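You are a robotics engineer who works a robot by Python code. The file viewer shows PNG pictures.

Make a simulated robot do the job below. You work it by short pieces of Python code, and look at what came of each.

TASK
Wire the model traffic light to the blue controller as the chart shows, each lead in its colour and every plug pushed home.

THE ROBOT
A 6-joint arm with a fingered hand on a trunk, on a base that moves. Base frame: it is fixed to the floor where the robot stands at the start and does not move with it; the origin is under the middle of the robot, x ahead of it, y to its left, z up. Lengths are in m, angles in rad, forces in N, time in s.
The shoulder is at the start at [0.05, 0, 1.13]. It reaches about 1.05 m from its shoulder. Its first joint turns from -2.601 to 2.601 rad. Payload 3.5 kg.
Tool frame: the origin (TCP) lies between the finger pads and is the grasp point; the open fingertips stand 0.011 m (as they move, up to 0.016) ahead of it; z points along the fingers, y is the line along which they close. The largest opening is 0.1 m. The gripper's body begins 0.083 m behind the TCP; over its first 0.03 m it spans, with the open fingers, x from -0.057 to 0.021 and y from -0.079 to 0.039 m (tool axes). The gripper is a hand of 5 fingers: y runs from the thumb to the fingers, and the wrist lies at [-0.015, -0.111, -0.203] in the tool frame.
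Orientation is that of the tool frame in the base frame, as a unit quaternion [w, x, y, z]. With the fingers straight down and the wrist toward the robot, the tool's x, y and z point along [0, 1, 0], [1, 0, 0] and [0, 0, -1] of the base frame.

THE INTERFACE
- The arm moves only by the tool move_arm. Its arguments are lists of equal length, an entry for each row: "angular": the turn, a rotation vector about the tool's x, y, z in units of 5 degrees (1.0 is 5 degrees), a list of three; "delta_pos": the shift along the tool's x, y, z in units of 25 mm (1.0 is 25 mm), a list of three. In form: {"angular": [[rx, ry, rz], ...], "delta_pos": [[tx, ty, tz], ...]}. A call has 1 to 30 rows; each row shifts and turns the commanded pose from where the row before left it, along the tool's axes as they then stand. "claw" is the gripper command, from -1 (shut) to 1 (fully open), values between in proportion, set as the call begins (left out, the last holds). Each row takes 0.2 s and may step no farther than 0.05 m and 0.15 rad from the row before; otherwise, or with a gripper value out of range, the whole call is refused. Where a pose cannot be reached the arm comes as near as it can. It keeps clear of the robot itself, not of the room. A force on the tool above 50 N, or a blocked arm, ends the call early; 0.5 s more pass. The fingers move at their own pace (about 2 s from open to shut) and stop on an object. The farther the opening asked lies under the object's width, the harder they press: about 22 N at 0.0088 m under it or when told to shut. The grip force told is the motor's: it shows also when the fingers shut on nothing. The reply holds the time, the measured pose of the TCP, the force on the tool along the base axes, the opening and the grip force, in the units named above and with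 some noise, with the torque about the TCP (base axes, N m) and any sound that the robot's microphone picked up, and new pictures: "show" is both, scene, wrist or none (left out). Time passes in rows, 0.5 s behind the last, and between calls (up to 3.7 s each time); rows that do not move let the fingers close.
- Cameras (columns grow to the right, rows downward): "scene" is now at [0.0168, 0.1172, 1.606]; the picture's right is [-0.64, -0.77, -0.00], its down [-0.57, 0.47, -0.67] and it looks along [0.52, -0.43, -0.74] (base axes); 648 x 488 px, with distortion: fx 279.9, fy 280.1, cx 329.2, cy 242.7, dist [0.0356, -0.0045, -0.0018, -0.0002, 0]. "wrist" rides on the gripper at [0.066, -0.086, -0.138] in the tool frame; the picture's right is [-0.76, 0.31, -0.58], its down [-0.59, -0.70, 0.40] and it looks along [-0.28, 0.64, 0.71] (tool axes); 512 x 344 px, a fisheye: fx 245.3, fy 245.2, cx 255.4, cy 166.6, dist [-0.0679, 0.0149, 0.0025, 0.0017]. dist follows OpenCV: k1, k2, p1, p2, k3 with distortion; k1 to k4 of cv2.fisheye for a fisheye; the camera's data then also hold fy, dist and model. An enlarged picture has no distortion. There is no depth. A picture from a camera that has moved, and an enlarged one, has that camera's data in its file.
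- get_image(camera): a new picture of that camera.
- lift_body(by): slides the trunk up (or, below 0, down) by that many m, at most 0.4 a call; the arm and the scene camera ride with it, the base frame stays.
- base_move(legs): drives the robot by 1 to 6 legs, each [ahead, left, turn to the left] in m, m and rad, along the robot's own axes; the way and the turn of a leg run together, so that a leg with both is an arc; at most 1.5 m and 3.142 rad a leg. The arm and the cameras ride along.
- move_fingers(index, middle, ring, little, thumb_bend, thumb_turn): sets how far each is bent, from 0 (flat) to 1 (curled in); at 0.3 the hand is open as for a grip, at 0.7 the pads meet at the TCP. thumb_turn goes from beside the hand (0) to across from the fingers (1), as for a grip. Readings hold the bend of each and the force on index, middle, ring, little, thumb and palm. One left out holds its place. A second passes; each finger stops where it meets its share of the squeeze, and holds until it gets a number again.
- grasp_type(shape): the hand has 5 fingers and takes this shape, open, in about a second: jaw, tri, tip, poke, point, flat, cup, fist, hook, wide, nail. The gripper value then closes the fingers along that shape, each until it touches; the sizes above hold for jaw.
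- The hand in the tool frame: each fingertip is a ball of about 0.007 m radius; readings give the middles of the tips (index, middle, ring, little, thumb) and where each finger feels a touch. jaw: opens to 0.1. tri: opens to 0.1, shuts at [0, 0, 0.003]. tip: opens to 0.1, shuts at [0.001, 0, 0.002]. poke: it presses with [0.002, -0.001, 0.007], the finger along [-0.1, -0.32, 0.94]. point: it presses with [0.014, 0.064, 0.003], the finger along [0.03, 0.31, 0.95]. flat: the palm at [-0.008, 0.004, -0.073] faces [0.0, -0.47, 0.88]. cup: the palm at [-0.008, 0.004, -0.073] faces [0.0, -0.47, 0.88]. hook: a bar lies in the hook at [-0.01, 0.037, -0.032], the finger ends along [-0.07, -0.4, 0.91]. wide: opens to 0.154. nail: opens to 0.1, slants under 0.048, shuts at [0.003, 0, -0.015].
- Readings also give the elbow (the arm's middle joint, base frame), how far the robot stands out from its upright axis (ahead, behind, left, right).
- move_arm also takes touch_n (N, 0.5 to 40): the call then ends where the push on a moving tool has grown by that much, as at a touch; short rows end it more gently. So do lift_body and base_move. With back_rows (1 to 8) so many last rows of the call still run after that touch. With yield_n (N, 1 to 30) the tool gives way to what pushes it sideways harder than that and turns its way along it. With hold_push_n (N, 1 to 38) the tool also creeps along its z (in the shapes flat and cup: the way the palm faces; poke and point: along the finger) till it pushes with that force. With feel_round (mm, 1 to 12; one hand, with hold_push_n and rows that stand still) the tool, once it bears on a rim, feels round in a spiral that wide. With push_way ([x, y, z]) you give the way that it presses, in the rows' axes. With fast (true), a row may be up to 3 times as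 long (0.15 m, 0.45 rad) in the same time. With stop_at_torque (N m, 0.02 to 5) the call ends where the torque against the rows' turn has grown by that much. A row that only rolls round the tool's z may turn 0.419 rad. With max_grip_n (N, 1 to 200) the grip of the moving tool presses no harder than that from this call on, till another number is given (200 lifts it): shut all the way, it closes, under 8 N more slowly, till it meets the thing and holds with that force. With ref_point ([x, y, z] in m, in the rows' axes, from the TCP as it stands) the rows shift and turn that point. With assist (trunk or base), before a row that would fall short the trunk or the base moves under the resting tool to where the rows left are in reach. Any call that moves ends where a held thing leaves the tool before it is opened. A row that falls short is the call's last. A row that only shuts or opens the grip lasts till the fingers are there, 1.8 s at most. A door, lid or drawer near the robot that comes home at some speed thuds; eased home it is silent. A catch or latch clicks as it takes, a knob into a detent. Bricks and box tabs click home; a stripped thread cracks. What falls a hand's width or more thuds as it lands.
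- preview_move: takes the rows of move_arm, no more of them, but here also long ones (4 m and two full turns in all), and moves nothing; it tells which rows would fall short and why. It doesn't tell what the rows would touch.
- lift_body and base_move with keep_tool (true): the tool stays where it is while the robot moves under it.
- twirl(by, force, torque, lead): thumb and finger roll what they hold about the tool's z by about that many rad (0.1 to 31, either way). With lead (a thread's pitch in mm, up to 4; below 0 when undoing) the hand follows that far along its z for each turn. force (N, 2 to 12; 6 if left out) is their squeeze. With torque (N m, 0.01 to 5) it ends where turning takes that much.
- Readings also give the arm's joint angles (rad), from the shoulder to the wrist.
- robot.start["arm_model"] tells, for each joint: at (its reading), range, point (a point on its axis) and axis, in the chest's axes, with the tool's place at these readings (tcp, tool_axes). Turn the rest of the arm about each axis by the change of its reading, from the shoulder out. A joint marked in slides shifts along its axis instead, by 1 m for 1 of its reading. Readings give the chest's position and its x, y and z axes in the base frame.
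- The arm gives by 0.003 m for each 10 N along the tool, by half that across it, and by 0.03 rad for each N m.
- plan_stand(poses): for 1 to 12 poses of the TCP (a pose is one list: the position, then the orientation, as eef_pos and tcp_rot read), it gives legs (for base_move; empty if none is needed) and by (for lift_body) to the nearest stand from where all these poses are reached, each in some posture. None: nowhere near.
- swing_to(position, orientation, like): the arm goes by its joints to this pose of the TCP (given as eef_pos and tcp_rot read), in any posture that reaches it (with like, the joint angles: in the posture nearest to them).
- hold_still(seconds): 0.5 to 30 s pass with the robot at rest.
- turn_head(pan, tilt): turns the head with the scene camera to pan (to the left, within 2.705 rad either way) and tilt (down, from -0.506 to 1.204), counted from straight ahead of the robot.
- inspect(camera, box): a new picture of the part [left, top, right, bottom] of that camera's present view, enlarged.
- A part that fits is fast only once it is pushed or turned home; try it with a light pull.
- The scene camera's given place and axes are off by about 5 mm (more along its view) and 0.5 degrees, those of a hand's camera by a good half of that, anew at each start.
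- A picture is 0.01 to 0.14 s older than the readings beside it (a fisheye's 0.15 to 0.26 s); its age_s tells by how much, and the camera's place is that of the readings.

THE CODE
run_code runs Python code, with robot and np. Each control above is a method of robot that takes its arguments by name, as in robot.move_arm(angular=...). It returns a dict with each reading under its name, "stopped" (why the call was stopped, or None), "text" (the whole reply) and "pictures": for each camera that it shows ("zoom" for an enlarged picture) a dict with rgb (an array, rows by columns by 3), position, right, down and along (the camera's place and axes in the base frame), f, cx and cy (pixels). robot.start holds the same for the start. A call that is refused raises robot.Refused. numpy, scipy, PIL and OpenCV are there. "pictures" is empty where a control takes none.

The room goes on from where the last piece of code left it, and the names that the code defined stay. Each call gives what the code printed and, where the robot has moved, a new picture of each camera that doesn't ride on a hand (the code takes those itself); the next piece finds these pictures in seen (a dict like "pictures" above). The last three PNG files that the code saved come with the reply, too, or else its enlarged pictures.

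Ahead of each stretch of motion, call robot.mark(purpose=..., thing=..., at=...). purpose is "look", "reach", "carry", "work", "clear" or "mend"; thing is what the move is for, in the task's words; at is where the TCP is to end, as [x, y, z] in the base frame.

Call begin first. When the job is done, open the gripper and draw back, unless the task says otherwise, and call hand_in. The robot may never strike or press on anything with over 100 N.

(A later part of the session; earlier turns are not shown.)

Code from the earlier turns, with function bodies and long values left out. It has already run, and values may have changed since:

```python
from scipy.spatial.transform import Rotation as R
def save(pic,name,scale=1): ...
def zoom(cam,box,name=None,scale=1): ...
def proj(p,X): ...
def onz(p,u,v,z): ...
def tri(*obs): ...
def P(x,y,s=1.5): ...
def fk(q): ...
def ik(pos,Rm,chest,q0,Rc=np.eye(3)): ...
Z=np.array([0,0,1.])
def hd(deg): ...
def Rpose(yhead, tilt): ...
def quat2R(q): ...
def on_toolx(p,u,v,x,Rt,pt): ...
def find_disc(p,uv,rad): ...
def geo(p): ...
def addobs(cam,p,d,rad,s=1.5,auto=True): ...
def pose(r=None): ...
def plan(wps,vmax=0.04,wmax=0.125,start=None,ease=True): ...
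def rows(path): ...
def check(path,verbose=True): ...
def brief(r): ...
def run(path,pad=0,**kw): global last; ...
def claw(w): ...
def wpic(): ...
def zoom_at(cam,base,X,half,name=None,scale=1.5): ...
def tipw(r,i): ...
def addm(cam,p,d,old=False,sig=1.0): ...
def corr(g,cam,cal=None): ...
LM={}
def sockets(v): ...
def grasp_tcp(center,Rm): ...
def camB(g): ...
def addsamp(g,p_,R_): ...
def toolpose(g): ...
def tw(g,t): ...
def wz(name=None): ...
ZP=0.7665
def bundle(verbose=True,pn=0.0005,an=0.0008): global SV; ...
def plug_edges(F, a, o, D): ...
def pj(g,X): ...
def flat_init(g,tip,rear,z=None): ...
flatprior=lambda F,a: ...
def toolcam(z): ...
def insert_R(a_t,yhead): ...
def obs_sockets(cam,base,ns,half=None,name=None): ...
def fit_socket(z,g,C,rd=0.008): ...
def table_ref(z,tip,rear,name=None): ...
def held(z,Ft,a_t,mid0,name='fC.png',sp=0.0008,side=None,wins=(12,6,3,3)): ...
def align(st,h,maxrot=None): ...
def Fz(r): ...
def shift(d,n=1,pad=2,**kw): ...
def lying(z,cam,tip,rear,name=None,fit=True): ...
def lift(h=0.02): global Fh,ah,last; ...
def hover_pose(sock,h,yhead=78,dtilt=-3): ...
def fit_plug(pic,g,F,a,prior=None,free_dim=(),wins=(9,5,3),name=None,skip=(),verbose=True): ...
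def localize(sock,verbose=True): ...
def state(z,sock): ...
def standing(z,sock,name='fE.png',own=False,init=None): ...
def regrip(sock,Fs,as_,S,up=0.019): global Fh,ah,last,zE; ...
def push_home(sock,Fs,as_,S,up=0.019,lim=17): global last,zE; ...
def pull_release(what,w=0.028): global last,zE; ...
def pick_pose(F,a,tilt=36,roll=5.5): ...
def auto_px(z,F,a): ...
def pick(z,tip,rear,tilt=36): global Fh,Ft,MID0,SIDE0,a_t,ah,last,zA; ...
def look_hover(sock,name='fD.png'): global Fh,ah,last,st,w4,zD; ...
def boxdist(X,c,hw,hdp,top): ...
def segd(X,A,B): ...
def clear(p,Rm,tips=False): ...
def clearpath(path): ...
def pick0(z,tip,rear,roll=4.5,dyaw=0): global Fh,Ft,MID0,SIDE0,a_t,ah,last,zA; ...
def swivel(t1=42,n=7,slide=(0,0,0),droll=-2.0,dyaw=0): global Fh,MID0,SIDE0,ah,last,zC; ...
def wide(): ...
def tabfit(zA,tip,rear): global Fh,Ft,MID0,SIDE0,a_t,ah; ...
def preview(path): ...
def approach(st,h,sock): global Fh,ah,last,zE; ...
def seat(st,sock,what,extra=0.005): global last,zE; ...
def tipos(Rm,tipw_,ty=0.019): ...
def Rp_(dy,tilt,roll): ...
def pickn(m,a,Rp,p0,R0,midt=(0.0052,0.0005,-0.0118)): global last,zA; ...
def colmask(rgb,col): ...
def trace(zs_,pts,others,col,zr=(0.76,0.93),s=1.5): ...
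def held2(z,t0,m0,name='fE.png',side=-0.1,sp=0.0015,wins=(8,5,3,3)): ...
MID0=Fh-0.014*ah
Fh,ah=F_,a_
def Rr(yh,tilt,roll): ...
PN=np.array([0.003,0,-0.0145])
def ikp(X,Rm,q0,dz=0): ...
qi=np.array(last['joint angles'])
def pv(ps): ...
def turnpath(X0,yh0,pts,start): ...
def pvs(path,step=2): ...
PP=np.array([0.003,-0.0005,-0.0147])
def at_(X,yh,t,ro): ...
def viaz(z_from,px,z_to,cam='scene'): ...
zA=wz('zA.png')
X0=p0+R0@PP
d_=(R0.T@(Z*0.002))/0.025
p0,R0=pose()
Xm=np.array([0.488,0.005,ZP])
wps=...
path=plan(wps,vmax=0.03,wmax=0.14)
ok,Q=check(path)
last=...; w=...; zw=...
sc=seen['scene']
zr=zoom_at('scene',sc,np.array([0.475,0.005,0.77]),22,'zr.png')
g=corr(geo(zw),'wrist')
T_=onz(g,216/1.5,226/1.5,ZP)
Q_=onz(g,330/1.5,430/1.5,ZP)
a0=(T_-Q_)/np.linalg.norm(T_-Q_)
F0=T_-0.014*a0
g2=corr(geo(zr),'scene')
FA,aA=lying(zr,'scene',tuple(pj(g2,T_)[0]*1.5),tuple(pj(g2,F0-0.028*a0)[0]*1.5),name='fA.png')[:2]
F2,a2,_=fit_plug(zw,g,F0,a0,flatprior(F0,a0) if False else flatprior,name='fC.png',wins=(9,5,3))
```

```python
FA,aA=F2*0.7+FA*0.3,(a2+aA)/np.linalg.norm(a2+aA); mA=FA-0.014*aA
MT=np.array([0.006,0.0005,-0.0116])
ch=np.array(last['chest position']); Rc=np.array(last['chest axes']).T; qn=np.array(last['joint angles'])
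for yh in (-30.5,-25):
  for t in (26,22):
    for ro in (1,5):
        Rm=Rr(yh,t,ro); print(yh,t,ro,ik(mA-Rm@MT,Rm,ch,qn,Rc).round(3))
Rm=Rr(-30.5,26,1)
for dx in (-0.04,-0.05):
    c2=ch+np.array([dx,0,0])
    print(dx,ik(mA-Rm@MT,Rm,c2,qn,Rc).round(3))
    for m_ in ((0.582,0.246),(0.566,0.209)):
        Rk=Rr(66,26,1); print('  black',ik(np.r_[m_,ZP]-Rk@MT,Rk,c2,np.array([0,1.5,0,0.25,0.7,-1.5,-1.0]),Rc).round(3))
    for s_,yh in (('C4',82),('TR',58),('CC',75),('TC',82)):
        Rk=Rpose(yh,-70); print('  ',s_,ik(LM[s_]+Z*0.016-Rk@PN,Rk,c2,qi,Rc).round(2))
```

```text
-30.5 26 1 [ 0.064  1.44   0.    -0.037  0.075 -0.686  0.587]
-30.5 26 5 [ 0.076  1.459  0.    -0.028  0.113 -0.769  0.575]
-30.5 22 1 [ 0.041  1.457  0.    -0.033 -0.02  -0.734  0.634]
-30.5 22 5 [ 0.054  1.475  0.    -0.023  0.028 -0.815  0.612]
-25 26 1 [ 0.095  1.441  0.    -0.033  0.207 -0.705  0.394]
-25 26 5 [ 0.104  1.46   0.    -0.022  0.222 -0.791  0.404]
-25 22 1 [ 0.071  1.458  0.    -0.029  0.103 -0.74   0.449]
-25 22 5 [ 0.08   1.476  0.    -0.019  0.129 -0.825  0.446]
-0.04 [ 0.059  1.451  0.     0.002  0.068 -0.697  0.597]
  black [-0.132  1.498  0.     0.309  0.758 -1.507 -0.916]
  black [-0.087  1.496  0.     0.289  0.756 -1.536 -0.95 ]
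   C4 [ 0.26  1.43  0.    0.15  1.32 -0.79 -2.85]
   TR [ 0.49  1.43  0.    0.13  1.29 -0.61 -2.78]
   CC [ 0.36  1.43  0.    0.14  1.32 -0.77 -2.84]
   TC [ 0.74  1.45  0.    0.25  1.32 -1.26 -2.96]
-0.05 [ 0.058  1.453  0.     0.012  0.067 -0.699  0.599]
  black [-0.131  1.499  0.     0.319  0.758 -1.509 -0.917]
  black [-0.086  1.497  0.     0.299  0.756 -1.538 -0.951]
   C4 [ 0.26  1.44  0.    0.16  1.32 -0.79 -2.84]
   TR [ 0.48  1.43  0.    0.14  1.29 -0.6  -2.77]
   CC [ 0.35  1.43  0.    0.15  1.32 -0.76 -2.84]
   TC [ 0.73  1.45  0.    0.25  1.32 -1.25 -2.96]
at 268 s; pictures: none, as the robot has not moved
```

```python
Rp=Rr(-30,26,1); pp=mA-Rp@MT
robot.mark(purpose='reach',thing='red lead plug for controller socket 4',at=pp.tolist())
last=robot.base_move(legs=[[-0.05,0,0]],keep_tool=True); brief(last); print(last['robot x, y, heading'],last['chest position'])
path=plan([(pp+Z*0.018,Rp)],vmax=0.02,wmax=0.13)
ok,Q=check(path); pvs(path+[(pp,Rp)],1)
if ok:
    r=run(path)
    last=robot.hold_still(seconds=0.5); brief(last)
    zw=wz('zw.png')
    g=corr(geo(zw),'wrist')
    F2,a2,_=fit_plug(zw,g,FA,aA,flatprior,name='fC.png',wins=(16,9,5,3)); print(F2,a2,FA,aA)
```

```text
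t 270.0 stop None pos [0.4915 0.0079 0.7864] F [0.1, -0.3, 0.6] T [0.04, -0.01, 0.01] w 0.0232 gf 0.0 ff [0.0, 0.0, 0.0, 0.1, 0.0, 0.0] tips [0.0026, 0.0179, -0.0137] [0.0036, -0.0193, -0.0163] q [0.195, 1.527, 0.0, 0.087, 0.646, -1.079, -0.363]
[-0.2051, 0.0009, -0.003] [-0.2097, 0.0005, 0.9899]
rows 7 min [ 0.06  1.49  0.    0.01  0.08 -1.08 -0.37] max [ 0.2   1.52  0.    0.09  0.65 -0.73  0.58] maxstep [0.03 0.01 0.   0.02 0.13 0.08 0.2 ]
every row is in reach

t 271.8 stop None pos [0.4741 0.0062 0.7718] F [-0.3, 0.5, 0.8] T [0.02, 0.04, 0.0] w 0.0229 gf 0.0 ff [0.0, 0.0, 0.0, 0.1, 0.0, 0.0] tips [0.0026, 0.0179, -0.0137] [0.0036, -0.0193, -0.0163] q [0.061, 1.489, 0.0, 0.009, 0.077, -0.733, 0.585]
  extra {"joints allow a turn about the tool's z of": [2.443, -3.142]}
t 272.3 stop None pos [0.4742 0.0062 0.7719] F [0.6, 0.3, 0.3] T [0.02, -0.03, 0.01] w 0.0229 gf 0.0 ff [0.0, 0.0, 0.0, 0.0, 0.1, 0.0] tips [0.0026, 0.0179, -0.0137] [0.0036, -0.0193, -0.0163] q [0.061, 1.489, 0.0, 0.009, 0.075, -0.733, 0.583]
  extra {'mean force': [0.04, -0.08, -0.02]}
fit n 61 of 73 rms 0.94
[0.4836 0.0189 0.7664] [ 0.5083  0.8612 -0.0001] [0.4829 0.018  0.7665] [ 0.507   0.8619 -0.0002]
at 272 s; pictures: scene, zw.png, fC.png
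```

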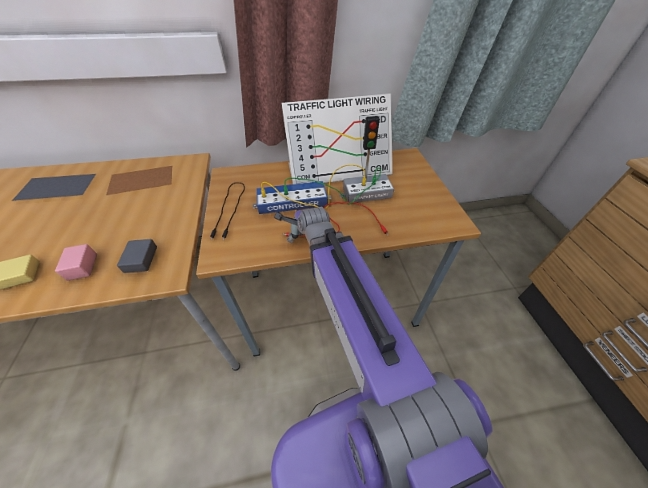

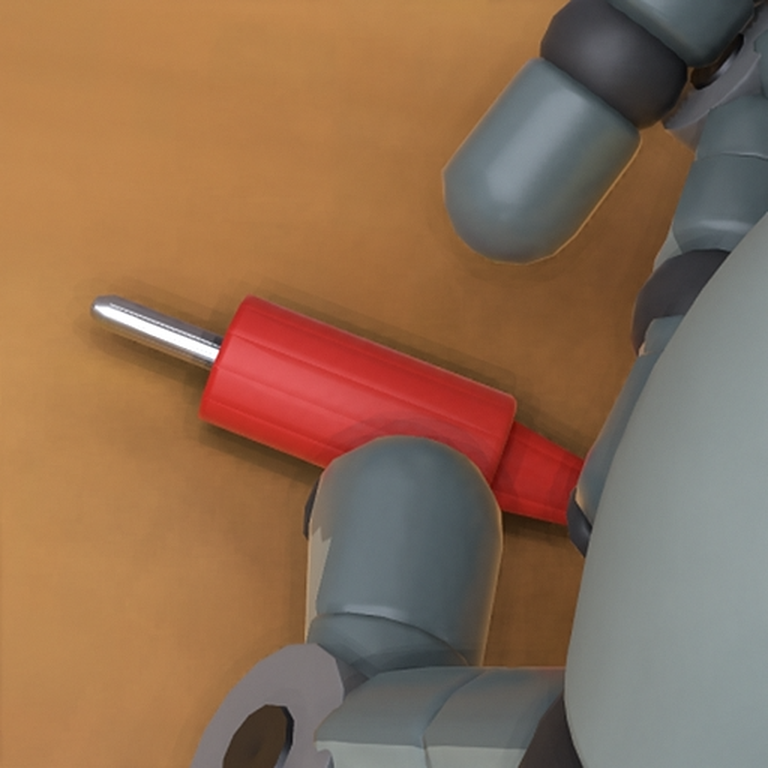

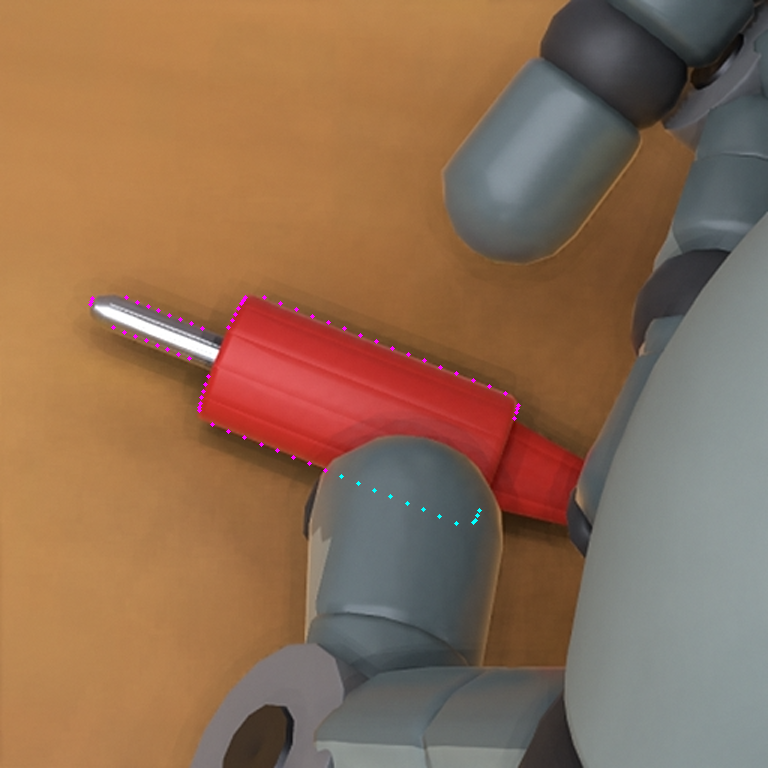

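```python
FA,aA=F2,a2; mA=FA-0.014*aA
p_,R_=toolpose(zw)
Rp=Rr(np.degrees(np.arctan2(aA[1],aA[0]))-90,26,1)
pickn(mA,aA,Rp,p_,R_,midt=MT)
g=corr(geo(zA),'wrist')
tabfit(zA,tuple(pj(g,FA+0.014*aA)[0]*1.5),tuple(pj(g,FA-0.028*aA)[0]*1.5))
```

```text
correction [ 0.0007  0.0026 -0.017 ] {'table': (0.0026, 5)}
every row is in reach

t 273.1 stop None pos [0.4753 0.0085 0.7555] F [0.6, -0.2, -0.6] T [0.03, 0.0, -0.01] w 0.0229 gf 0.0 ff [0.0, 0.0, 0.1, 0.0, 0.0, 0.1] tips [0.0026, 0.0179, -0.0137] [0.0036, -0.0193, -0.0163] q [0.051, 1.461, 0.0, 0.012, 0.054, -0.71, 0.62]
  extra {"joints allow a turn about the tool's z of": [2.618, -3.316]}
t 274.5 stop None pos [0.4745 0.0085 0.7541] F [0.7, 0.5, 4.2] T [-0.07, -0.05, 0.01] w 0.0221 gf 0.0 ff [4.1, 0.0, 0.0, 0.0, 0.0, 0.0] tips [0.0024, 0.0173, -0.015] [0.0036, -0.0193, -0.0163] q [0.051, 1.456, 0.0, 0.012, 0.052, -0.703, 0.62]
  extra {'mean force': [0.69, 0.16, 1.66], 'touch': [[-0.0021, 0.0162, -0.0081], None, None, None, None], "joints allow a turn about the tool's z of": [2.618, -3.316]}
t 277.5 stop None pos [0.4737 0.0085 0.7537] F [0.1, -0.3, 3.1] T [-0.02, 0.02, 0.02] w 0.0068 gf 4.8 ff [6.7, 0.0, 0.0, 0.0, 7.1, 0.0] tips [0.004, 0.0112, -0.0151] [0.0026, -0.012, -0.0148] q [0.051, 1.454, 0.0, 0.012, 0.051, -0.703, 0.621]
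  extra {'mean force': [-0.94, 0.18, 2.85], 'touch': [[0.0034, 0.0056, -0.0142], None, None, None, [0.0041, -0.0068, -0.0128]], "joints allow a turn about the tool's z of": [2.618, -3.316]}
tcp [0.4743 0.0078 0.7532] [-0.0014  0.0008 -0.0002]
fit n 20 of 73 rms 0.79
mid in tool [ 0.0074  0.0027 -0.0114] [ 0.9034 -0.0679  0.4234] [0.4841 0.0201 0.7668] [0.4535 0.8911 0.0156]
at 278 s; pictures: scene, zA.png, fA.png
```

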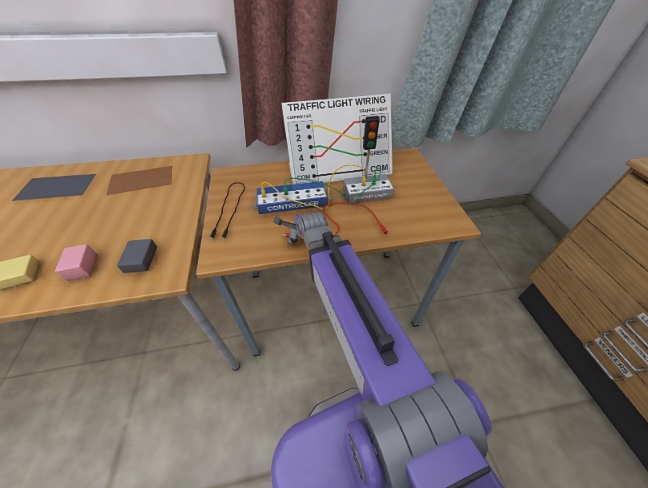

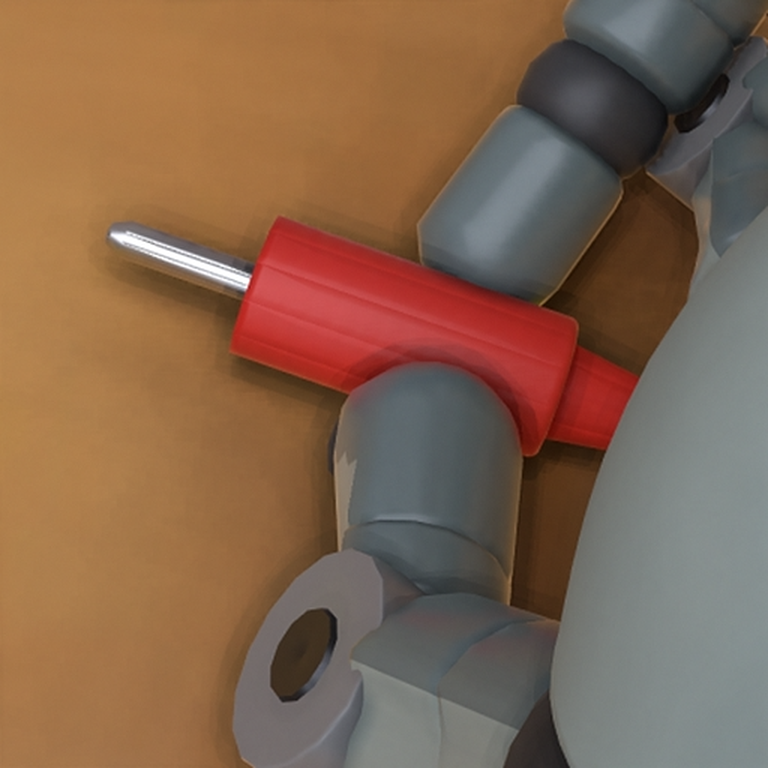

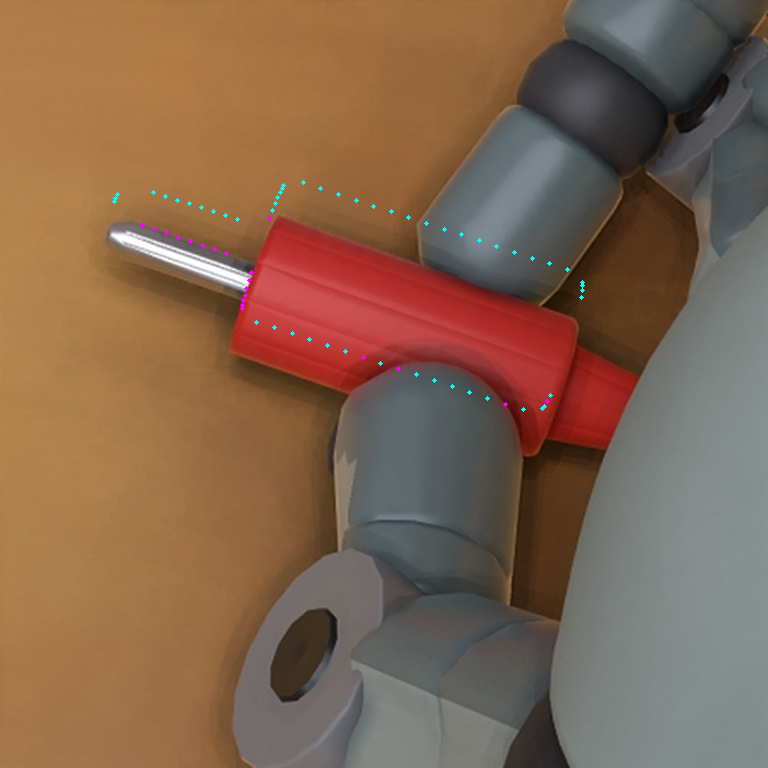

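```python
tabfit(zA,(108,233),(556,385))
w2=wpic()
zc1=zoom_at('wrist',w,np.array([0.62,-0.09,0.84]),110,'zc1.png') if False else None
save(w2,'w.png',1.5)
sc=seen['scene']
zc2=zoom_at('scene',sc,np.array([0.62,-0.10,0.83]),42,'zc2.png')
```

```text
fit n 63 of 73 rms 0.99
mid in tool [ 0.0066 -0.0015 -0.0115] [ 0.8955 -0.017   0.4448] [0.4808 0.0213 0.7663] [ 0.4978  0.8672 -0.0083]
at 278 s; pictures: fA.png, w.png, zc2.png
```

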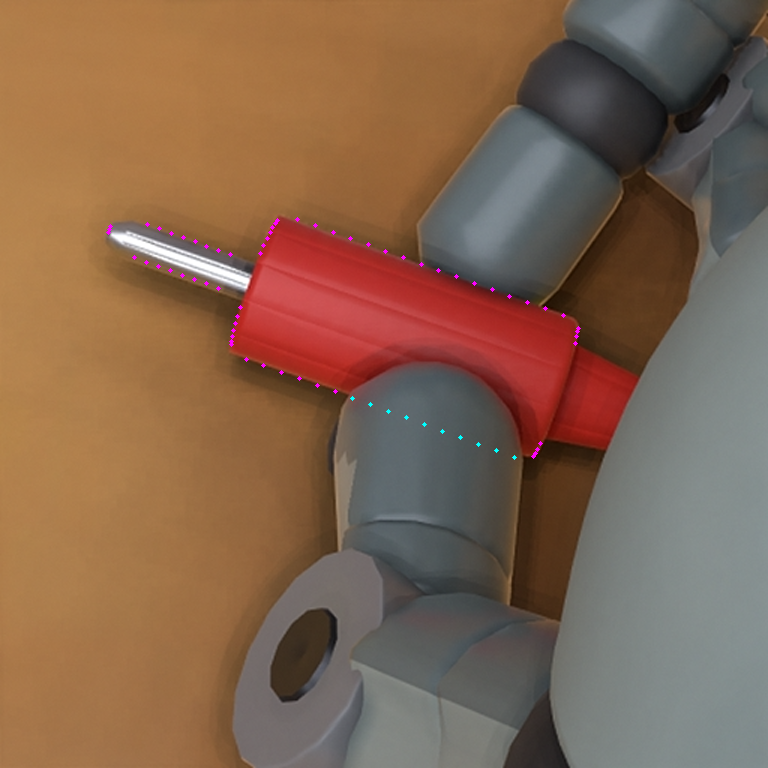

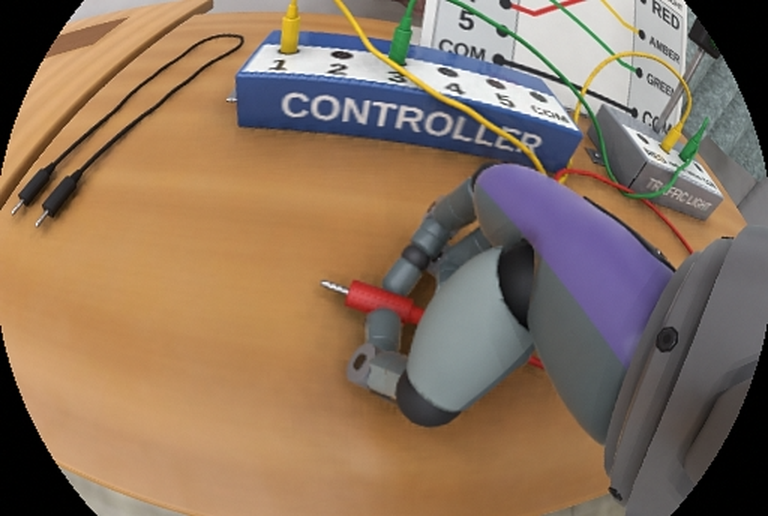

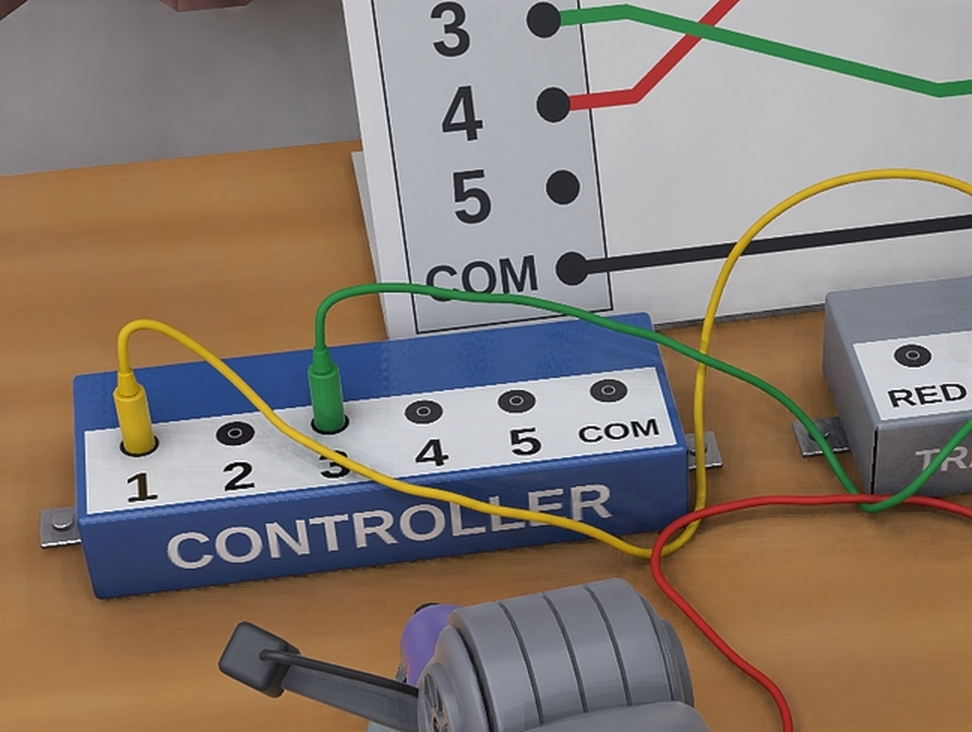

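```python
from scipy import ndimage as ndi
def cmask(rgb,col):
    r_,g_,b_=[rgb[...,i].astype(float) for i in range(3)]
    if col=='g': return (g_>1.35*r_)&(g_>1.2*b_)&(g_>50)
    if col=='y': return (r_>120)&(g_>0.72*r_)&(b_<0.42*g_)
    if col=='r': return (r_>2.2*g_)&(r_>2.0*b_)&(r_>80)
def tr2(zs,pts,others,col,zr=(0.76,0.93)):
    gs=corr(geo(zs),'scene'); out=[]
    DT=[(corr(geo(o),c_),ndi.distance_transform_edt(~cmask(o['rgb'],col))) for o,c_ in others]
    for (u,v) in pts:
        zz=np.arange(zr[0],zr[1],0.001); X=np.array([onz(gs,u/1.5,v/1.5,z_) for z_ in zz]); cost=np.zeros(len(zz))
        for g_,D_ in DT:
            uv=np.array([proj(g_,x)[0] for x in X]); cost+=ndi.map_coordinates(D_,[uv[:,1],uv[:,0]],order=1,cval=30)
        m_=cost<cost.min()+0.6; lab,n_=ndi.label(m_)
        c=[X[lab==i+1].mean(0) for i in range(n_)]
        rel=[np.round([ (x-LM['C4'])@hd(-12),(x-LM['C4'])@hd(78),x[2]],3).tolist() for x in c]
        print((u,v),round(cost.min(),1),[x.round(3).tolist() for x in c],'behind/left of C4',rel)
tr2(zc2,[(345,293),(390,288),(450,295),(520,300),(580,313),(650,335),(720,365),(780,398),(830,455)],[(w2,'wrist'),(w,'wrist')],'g')
tr2(zc2,[(240,385),(290,432),(340,460),(410,490),(500,511),(600,538)],[(w2,'wrist')],'y')
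```

```text
(345, 293) 10.3 [[0.665, -0.052, 0.853]] behind/left of C4 [[0.023, 0.026, 0.853]]
(390, 288) 0.0 [[0.649, -0.068, 0.862]] behind/left of C4 [[0.011, 0.008, 0.862]]
(450, 295) 0.0 [[0.644, -0.091, 0.855]] behind/left of C4 [[0.011, -0.017, 0.855]]
(520, 300) 0.0 [[0.64, -0.121, 0.847]] behind/left of C4 [[0.013, -0.046, 0.847]]
(580, 313) 0.0 [[0.634, -0.145, 0.838]] behind/left of C4 [[0.012, -0.071, 0.838]]
(650, 335) 0.0 [[0.623, -0.172, 0.826]] behind/left of C4 [[0.007, -0.1, 0.826]]
(720, 365) 20.7 [[0.611, -0.2, 0.811]] behind/left of C4 [[0.001, -0.129, 0.811]]
(780, 398) 30.0 [[0.497, -0.175, 0.882]] behind/left of C4 [[-0.115, -0.13, 0.882]]
(830, 455) 46.2 [[0.479, -0.189, 0.864]] behind/left of C4 [[-0.13, -0.146, 0.864]]
(240, 385) 0.0 [[0.653, -0.0, 0.83]] behind/left of C4 [[0.001, 0.074, 0.83]]
(290, 432) 0.0 [[0.632, -0.014, 0.816]] behind/left of C4 [[-0.016, 0.057, 0.816]]
(340, 460) 0.0 [[0.613, -0.029, 0.81]] behind/left of C4 [[-0.032, 0.038, 0.81]]
(410, 490) 0.0 [[0.59, -0.052, 0.805]] behind/left of C4 [[-0.05, 0.011, 0.805]]
(500, 511) 0.0 [[0.573, -0.084, 0.796], [0.456, -0.049, 0.9]] behind/left of C4 [[-0.06, -0.025, 0.796], [-0.182, -0.015, 0.9]]
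(600, 538) 0.0 [[0.56, -0.123, 0.778]] behind/left of C4 [[-0.064, -0.065, 0.778]]
at 278 s; pictures: none, as the robot has not moved
```

```python
for yh in (82,86,90):
    ph_,Ri=hover_pose('C4',-0.014,yh,-5)
    print(yh,ik(ph_,Ri,np.array(last['chest position']),qi,Rc).round(2),clear(ph_,Ri),Ri[:,2].round(2),Ri[:,1].round(2))
ph_,Ri=hover_pose('C4',0.016,87,-5)
p_,R_=toolpose(zA)
wps=[(p_+np.array([0.004,0,0.022]),R_),at_((0.515,-0.02,0.825),10,-10,0),at_((0.565,-0.05,0.856),62,-52,0),(ph_-hd(-12)*0.025+Z*0.003,Ri),(ph_,Ri)]
path=plan(wps,vmax=0.03,wmax=0.13,start=(p_,R_))
ok,Q=check(path); clearpath(path[3:]); pvs(path)
```

```text
82 [ 0.26  1.44  0.    0.16  1.3  -0.8  -2.8 ] {'Cbox': (0.0111, 0), 'C3': (0.0018, 4)} [ 0.92 -0.12 -0.37] [0.14 0.99 0.02]
86 [ 0.27  1.44  0.    0.17  1.31 -0.88 -2.83] {'Cbox': (0.0111, 0), 'C3': (0.0042, 4)} [ 0.93 -0.06 -0.37] [0.07 1.   0.02]
90 [ 0.29  1.45  0.    0.18  1.31 -0.96 -2.85] {'Cbox': (0.0111, 0), 'C3': (0.0066, 4)} [ 0.93  0.01 -0.37] [-0.    1.    0.02]
rows 24 min [ 0.05  1.45  0.    0.01 -0.   -0.94 -2.78] max [ 0.28  1.61  0.    0.17  1.27 -0.64  0.62] maxstep [0.03 0.04 0.   0.02 0.2  0.09 0.26]
clear {'C3': (0.0115, 0, 21)}
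every row is in reach
at 278 s; pictures: scene
```

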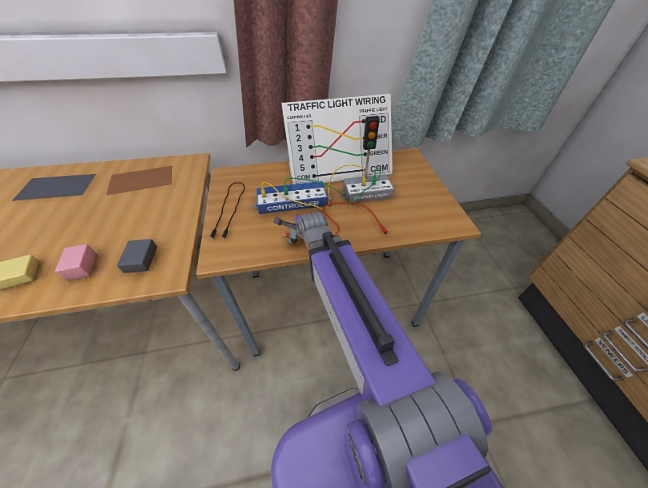

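```python
robot.mark(purpose='carry',thing='red lead plug to controller socket 4',at=ph_.tolist())
r=run(path,max_grip_n=16)
last=robot.hold_still(seconds=0.5); brief(last)
w=wpic(); save(w,'w.png',1.5)
zE=wz('zE.png')
Fh,ah=held(zE,Fh,ah,MID0,name='fE.png',wins=(16,9,5,3))[:2]
```

```text
t 282.9 stop None pos [ 0.6498 -0.0712  0.8522] F [-0.1, 0.0, -1.1] T [0.02, 0.02, 0.02] w 0.0036 gf 16.2 ff [14.3, 0.1, 0.0, 0.0, 14.1, 0.1] tips [0.0054, 0.009, -0.0148] [0.0046, -0.0111, -0.0151] q [0.276, 1.489, 0.0, 0.164, 1.283, -0.915, -2.786]
  extra {'touch': [[0.0038, 0.0056, -0.0132], None, None, None, [0.003, -0.0058, -0.0094]], "joints allow a turn about the tool's z of": [1.396, -1.047]}
t 283.4 stop None pos [ 0.6497 -0.0712  0.8523] F [-0.4, -0.2, -0.7] T [0.0, -0.03, -0.02] w 0.0036 gf 16.4 ff [14.2, 0.0, 0.1, 0.0, 14.0, 0.0] tips [0.0054, 0.009, -0.0148] [0.0046, -0.0111, -0.0151] q [0.276, 1.489, 0.0, 0.164, 1.283, -0.915, -2.786]
  extra {'mean force': [0.0, 0.32, -0.19], 'touch': [[0.0036, 0.0061, -0.0127], None, None, None, [0.0029, -0.0053, -0.0097]]}
fit n 51 of 73 rms 1.08
held F [ 0.0205 -0.0011 -0.0057] tilt 18.7 side 2.3 tip [ 0.0337 -0.0005 -0.0012] mid [ 0.0072 -0.0017 -0.0102]
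at 283 s; pictures: scene, w.png, zE.png, fE.png
```

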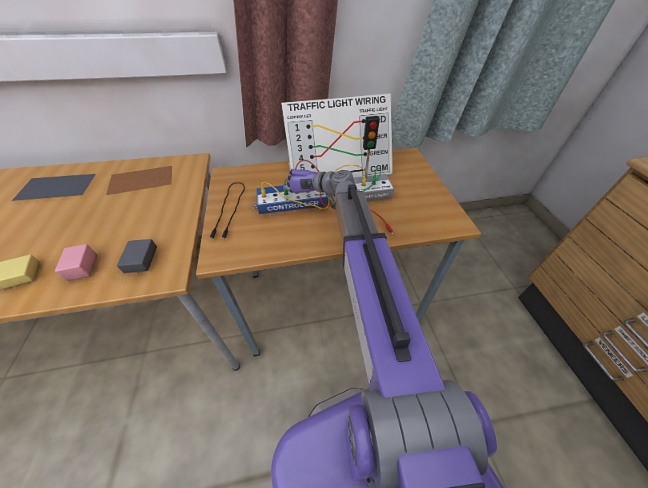

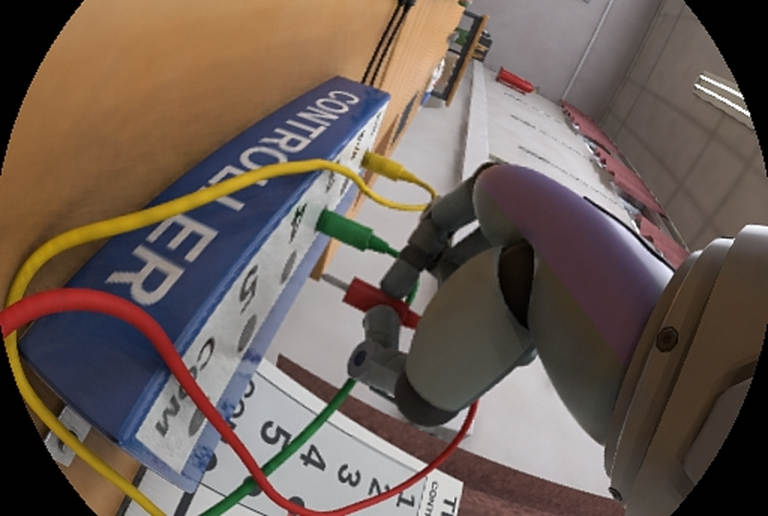

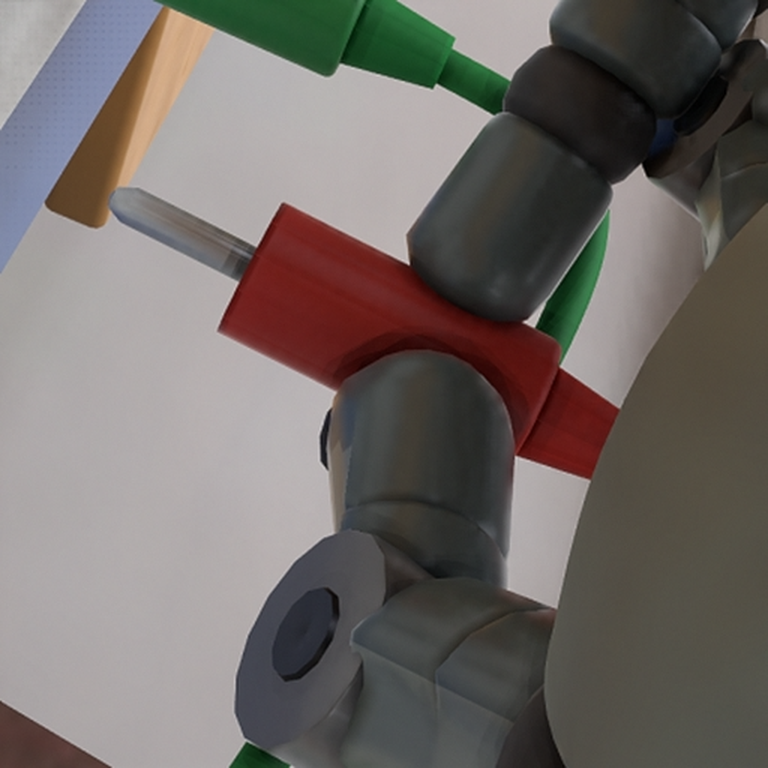

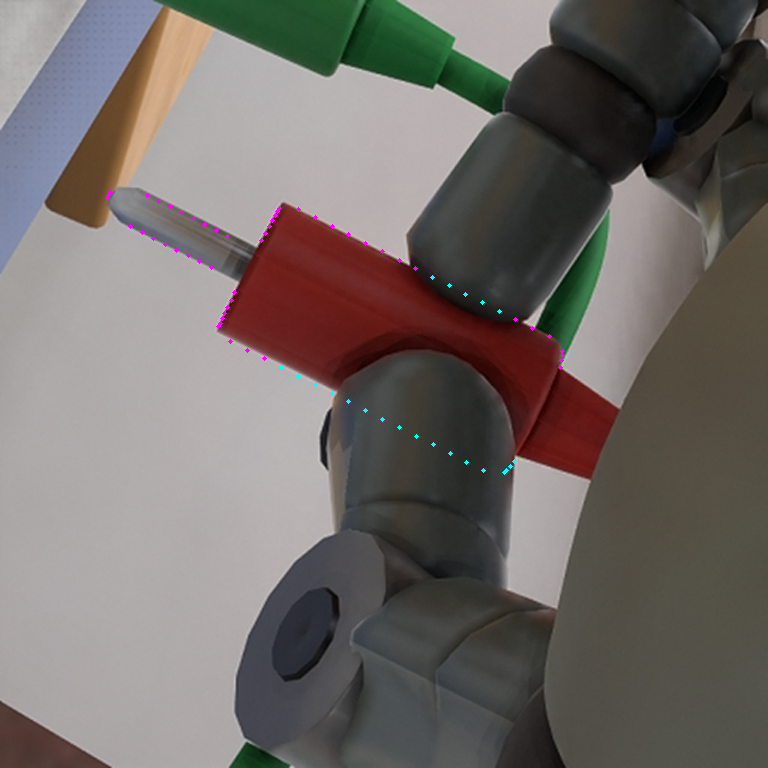

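```python
st=state(zE,'C4')
p_,R_,tip,aw,S=st
gt=toolcam(zE)
F_,a_,_=fit_plug(zE,gt,Fh,ah,lambda F,a:np.zeros(1),name=None,wins=(3,3))
print(F_,a_, (R_@(F_+0.014*a_-Fh-0.014*ah))*1000)
```

```text
C2 skip [269.08 279.18   7.97  41.     0.05]
localize ['C4', 'C5', 'CC'] shift mm [ 0.4  -0.46  0.8 ] res [-0.  -0.   0.1 -0.  -0.1 -0.1]
tip-socket mm [-1.16  2.77 14.82] axis lean deg [-2.2  3.5] tcp [ 0.6491 -0.0711  0.8519]
fit n 48 of 73 rms 0.84
[ 0.0204 -0.0011 -0.0058] [0.9403 0.0544 0.3359] [0.2005 0.1377 0.0667]
at 283 s; pictures: 597_zoom.png, 598_zoom.png, 599_zoom.png
```

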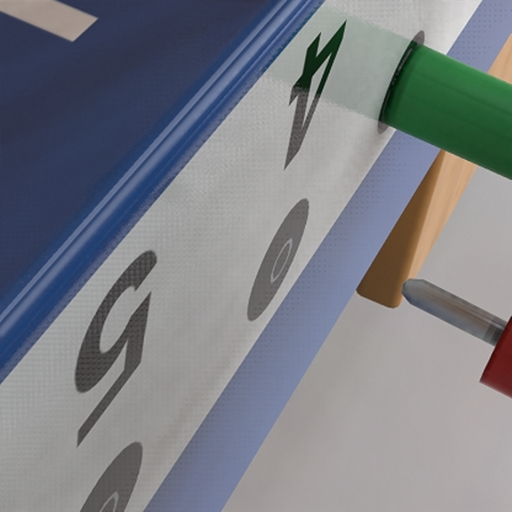

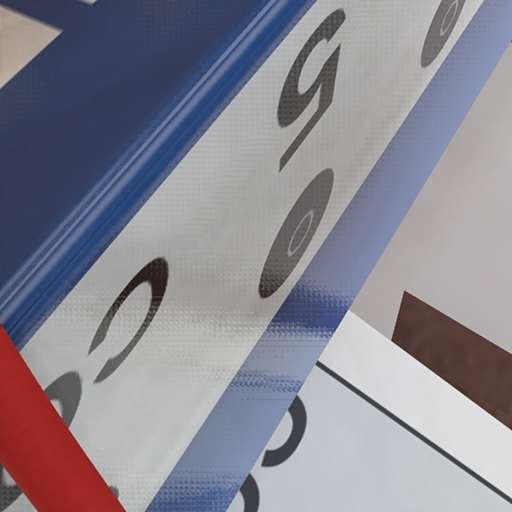

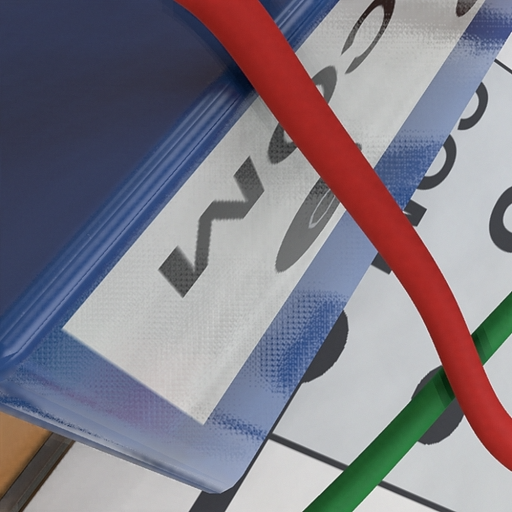

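```python
def down_to(st,h=0.0028,k=0.8,kx=0.0,grip=12):
    global last,zE,Fh,ah,MID0
    p_,R_,tip,aw,S=st
    yv=R_[:,1].copy(); yv[2]=0; yv/=np.linalg.norm(yv); fv=np.cross(yv,Z)
    rv=np.cross(aw,-Z)
    Rn=R.from_rotvec(fv*(rv@fv)*k+yv*(rv@yv)*kx).as_matrix()@R_
    TIP=Fh+0.014*ah
    pn=S+Z*h-Rn@TIP; phm=S-Z*0.014-Rn@TIP
    print('home',ik(phm,Rn,np.array(last['chest position']),np.array(last['joint angles']),np.array(last['chest axes']).T).round(2),clear(phm,Rn),'axis',(Rn@ah).round(3))
    path=plan([(pn+Z*0.004,Rn),(pn,Rn)],vmax=0.005,wmax=0.04,start=(p_,R_))
    r=run(path,max_grip_n=grip)
    last=robot.hold_still(seconds=0.5); brief(last)
    zE=wz('zE.png')
    MID0=Fh-0.014*ah
    Fh,ah=held(zE,Fh,ah,MID0,name='fE.png',side=ah[1],wins=(7,4,3),sp=0.0015)[:2]
robot.mark(purpose='work',thing='red lead plug into controller socket 4',at=(S-Z*0.014-R_@(Fh+0.014*ah)).tolist())
Fh,ah=(Fh+F_)/2,(ah+a_)/np.linalg.norm(ah+a_)
down_to(st)
st=state(zE,'C4')
save(zE,'zE.png',1.5)
```

```text
home [ 0.27  1.45  0.    0.17  1.27 -0.89 -2.84] {'Cbox': (0.012, 0), 'C3': (0.0044, 4)} axis [-0.032  0.02  -0.999]
t 284.6 stop None pos [ 0.6523 -0.0731  0.8382] F [-0.3, -0.4, 0.2] T [-0.03, -0.04, 0.0] w 0.0036 gf 11.8 ff [12.5, 0.0, 0.1, 0.1, 12.4, 0.1] tips [0.0037, 0.0101, -0.0133] [0.0029, -0.0113, -0.015] q [0.271, 1.48, 0.0, 0.168, 1.243, -0.902, -2.8]
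  extra {'touch': [[0.0028, 0.0058, -0.0127], None, None, None, [0.0022, -0.0049, -0.0088]], "joints allow a turn about the tool's z of": [1.396, -1.047]}
t 285.2 stop None pos [ 0.6522 -0.0732  0.8381] F [-0.9, 0.9, 0.4] T [-0.03, 0.0, 0.03] w 0.0041 gf 11.6 ff [12.4, 0.0, 0.0, 0.1, 12.3, 0.0] tips [0.0042, 0.0107, -0.0149] [0.0029, -0.0113, -0.015] q [0.271, 1.48, 0.0, 0.168, 1.243, -0.902, -2.8]
  extra {'mean force': [-0.06, 0.1, 0.05], 'touch': [[0.0028, 0.0059, -0.0131], None, None, None, [0.0025, -0.0059, -0.0087]]}
fit n 56 of 73 rms 1.04
held F [ 0.0192  0.0001 -0.004 ] tilt 20.2 side 2.0 tip [0.0324 0.0006 0.0008] mid [ 0.0061 -0.0004 -0.0088]
CC skip [318.96 201.06   7.97  40.     0.19]
localize ['C2', 'C4', 'C5'] shift mm [-0.41 -0.23  0.93] res [-0.6  0.   0.1 -0.   0.1 -0. ]
tip-socket mm [3.4  0.5  2.73] axis lean deg [-1.1  0.5] tcp [ 0.6506 -0.0728  0.8394]
at 285 s; pictures: scene, fE.png, zE.png
```

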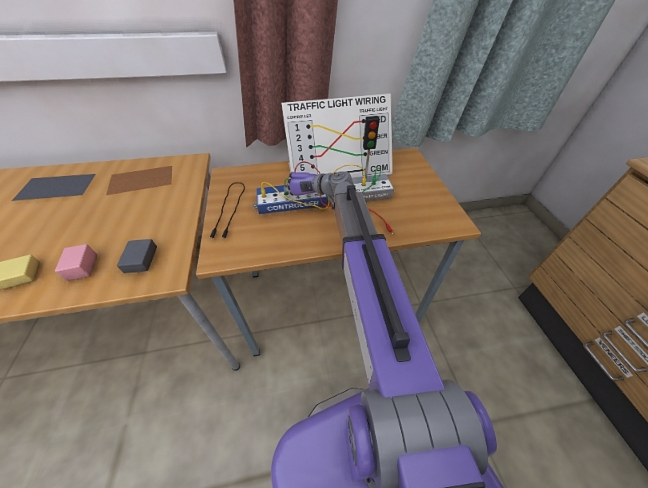

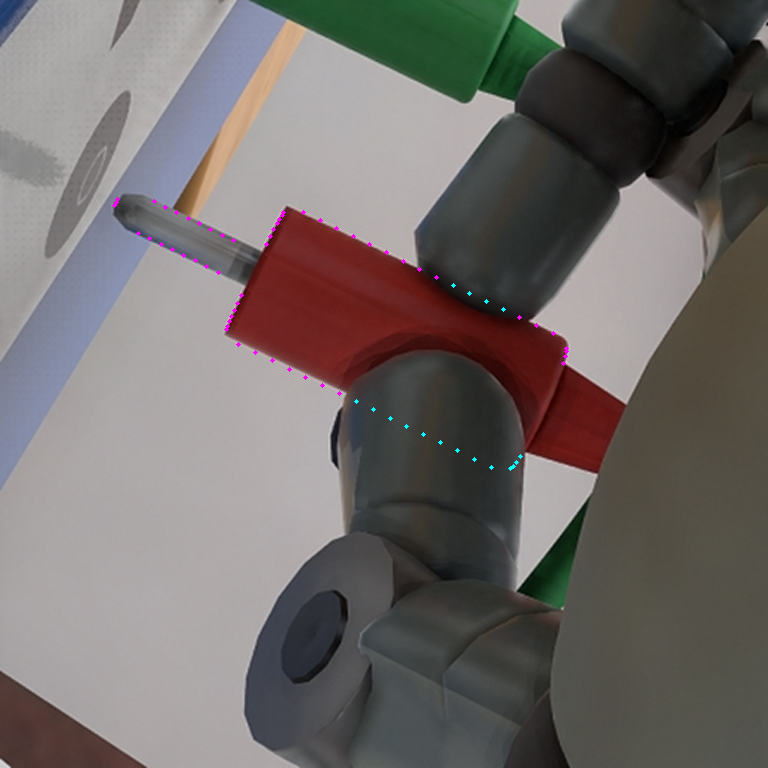

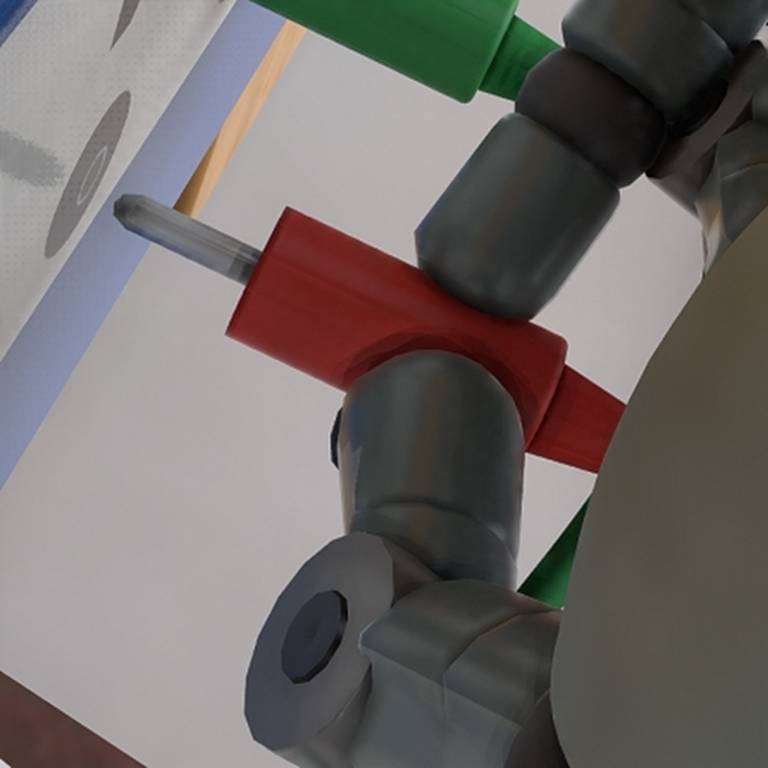

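```python
def multi(n=4):
    Ts=[];As=[];Fs_=[]
    for i in range(n):
        z=wz(None); gt=toolcam(z)
        F_,a_,_=fit_plug(z,gt,Fh,ah,lambda F,a:np.array([(a[1]-ah[1])/0.1]),name=None,wins=(4,3,3),verbose=False)
        Ts.append(F_+0.014*a_);As.append(a_);Fs_.append(F_)
    print(np.array(Ts)*1000); print(np.array(As))
    a_=np.mean(As,0); return np.mean(Fs_,0),a_/np.linalg.norm(a_)
F_,a_=multi()
z1=zoom('wrist',[196,166,236,206],'z1.png',1.5)
g=corr(geo(z1),'wrist'); p_,R_,tip,aw,S=st
print('S',pj(g,S)*1.5,'tip',pj(g,tip)*1.5,'foot',pj(g,np.r_[tip[:2],S[2]])*1.5,'mirror',pj(g,np.r_[tip[:2],2*S[2]-tip[2]])*1.5)
```

```text
[[32.3486  0.6542  0.9022]
 [32.3485  0.6514  0.9014]
 [32.3489  0.6505  0.901 ]
 [32.3476  0.6555  0.9043]]
[[0.9394 0.0318 0.3414]
 [0.9394 0.0317 0.3414]
 [0.9394 0.0317 0.3414]
 [0.9394 0.0318 0.3414]]
S [[335.2802 314.1976]] tip [[376.2698 357.8232]] foot [[333.4695 337.9068]] mirror [[290.6956 318.0026]]
at 285 s; pictures: z1.png
```

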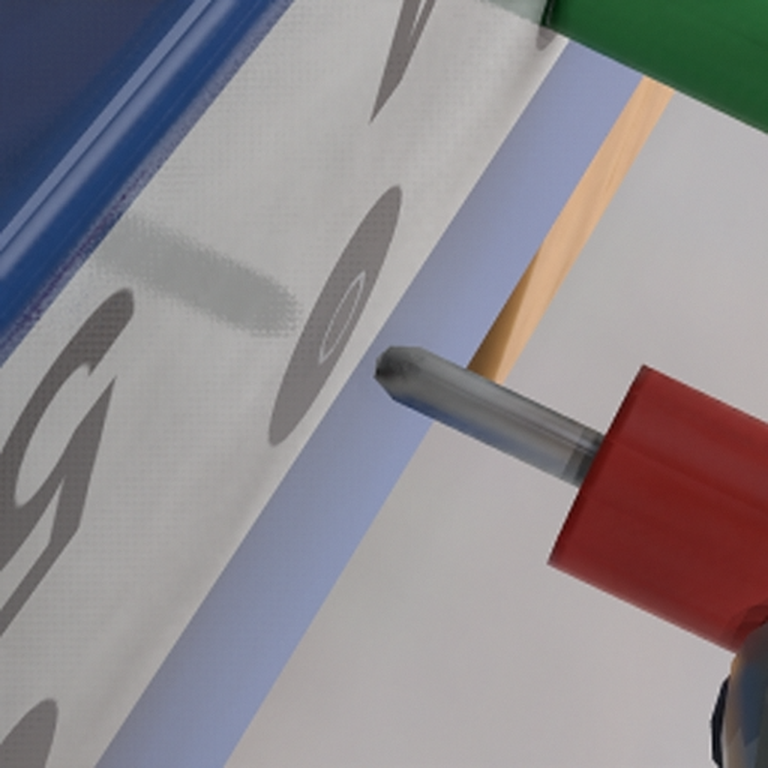

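```python
Fh,ah=F_,a_
tip=p_+R_@(Fh+0.014*ah)
d=S+Z*0.0015-tip; print(d)
r=run([(p_,R_),(p_+d*np.array([0.6,0.6,0.3]),R_),(p_+d,R_)])
last=robot.hold_still(seconds=0.5); brief(last)
zE=wz('zE.png')
Fh,ah=held(zE,Fh,ah,Fh-0.014*ah,name='fE.png',side=ah[1],wins=(4,3,3),sp=0.0015)[:2]
st=state(zE,'C4')
z1=zoom('wrist',[196,166,236,206],'z1.png',1.5)
```

```text
[-0.0035 -0.0005 -0.0012]
t 286.0 stop None pos [ 0.6479 -0.0739  0.8373] F [0.6, 0.6, -0.2] T [0.02, 0.0, -0.04] w 0.0041 gf 11.7 ff [12.4, 0.0, 0.0, 0.0, 12.3, 0.0] tips [0.0042, 0.0107, -0.0149] [0.0029, -0.0113, -0.015] q [0.274, 1.477, 0.0, 0.164, 1.246, -0.904, -2.803]
  extra {'touch': [[0.004, 0.0063, -0.0132], None, None, None, [0.0015, -0.0047, -0.0083]], "joints allow a turn about the tool's z of": [1.396, -0.873]}
t 286.5 stop None pos [ 0.648  -0.0739  0.8372] F [-0.8, 0.2, -0.2] T [0.02, -0.03, 0.0] w 0.0041 gf 11.8 ff [12.4, 0.0, 0.1, 0.1, 12.3, 0.0] tips [0.0042, 0.0107, -0.0149] [0.0029, -0.0113, -0.015] q [0.274, 1.477, 0.0, 0.164, 1.246, -0.904, -2.803]
  extra {'mean force': [-0.38, -0.1, -0.07], 'touch': [[0.0029, 0.0065, -0.0132], None, None, None, [0.0026, -0.0052, -0.0087]]}
fit n 55 of 73 rms 1.02
held F [ 0.019   0.0005 -0.0035] tilt 20.2 side 1.8 tip [0.0322 0.0009 0.0014] mid [ 0.0059  0.     -0.0083]
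CC skip [309.48 192.33   8.22  40.     0.06]
localize ['C2', 'C4', 'C5'] shift mm [ 0.16  0.31 -0.54] res [ 0.1  0.5  0.2 -0.3 -0.5  0.3]
tip-socket mm [0.51 0.17 1.24] axis lean deg [-1.1  0.1] tcp [ 0.6477 -0.0728  0.8364]
at 286 s; pictures: scene, zE.png, fE.png, z1.png
```

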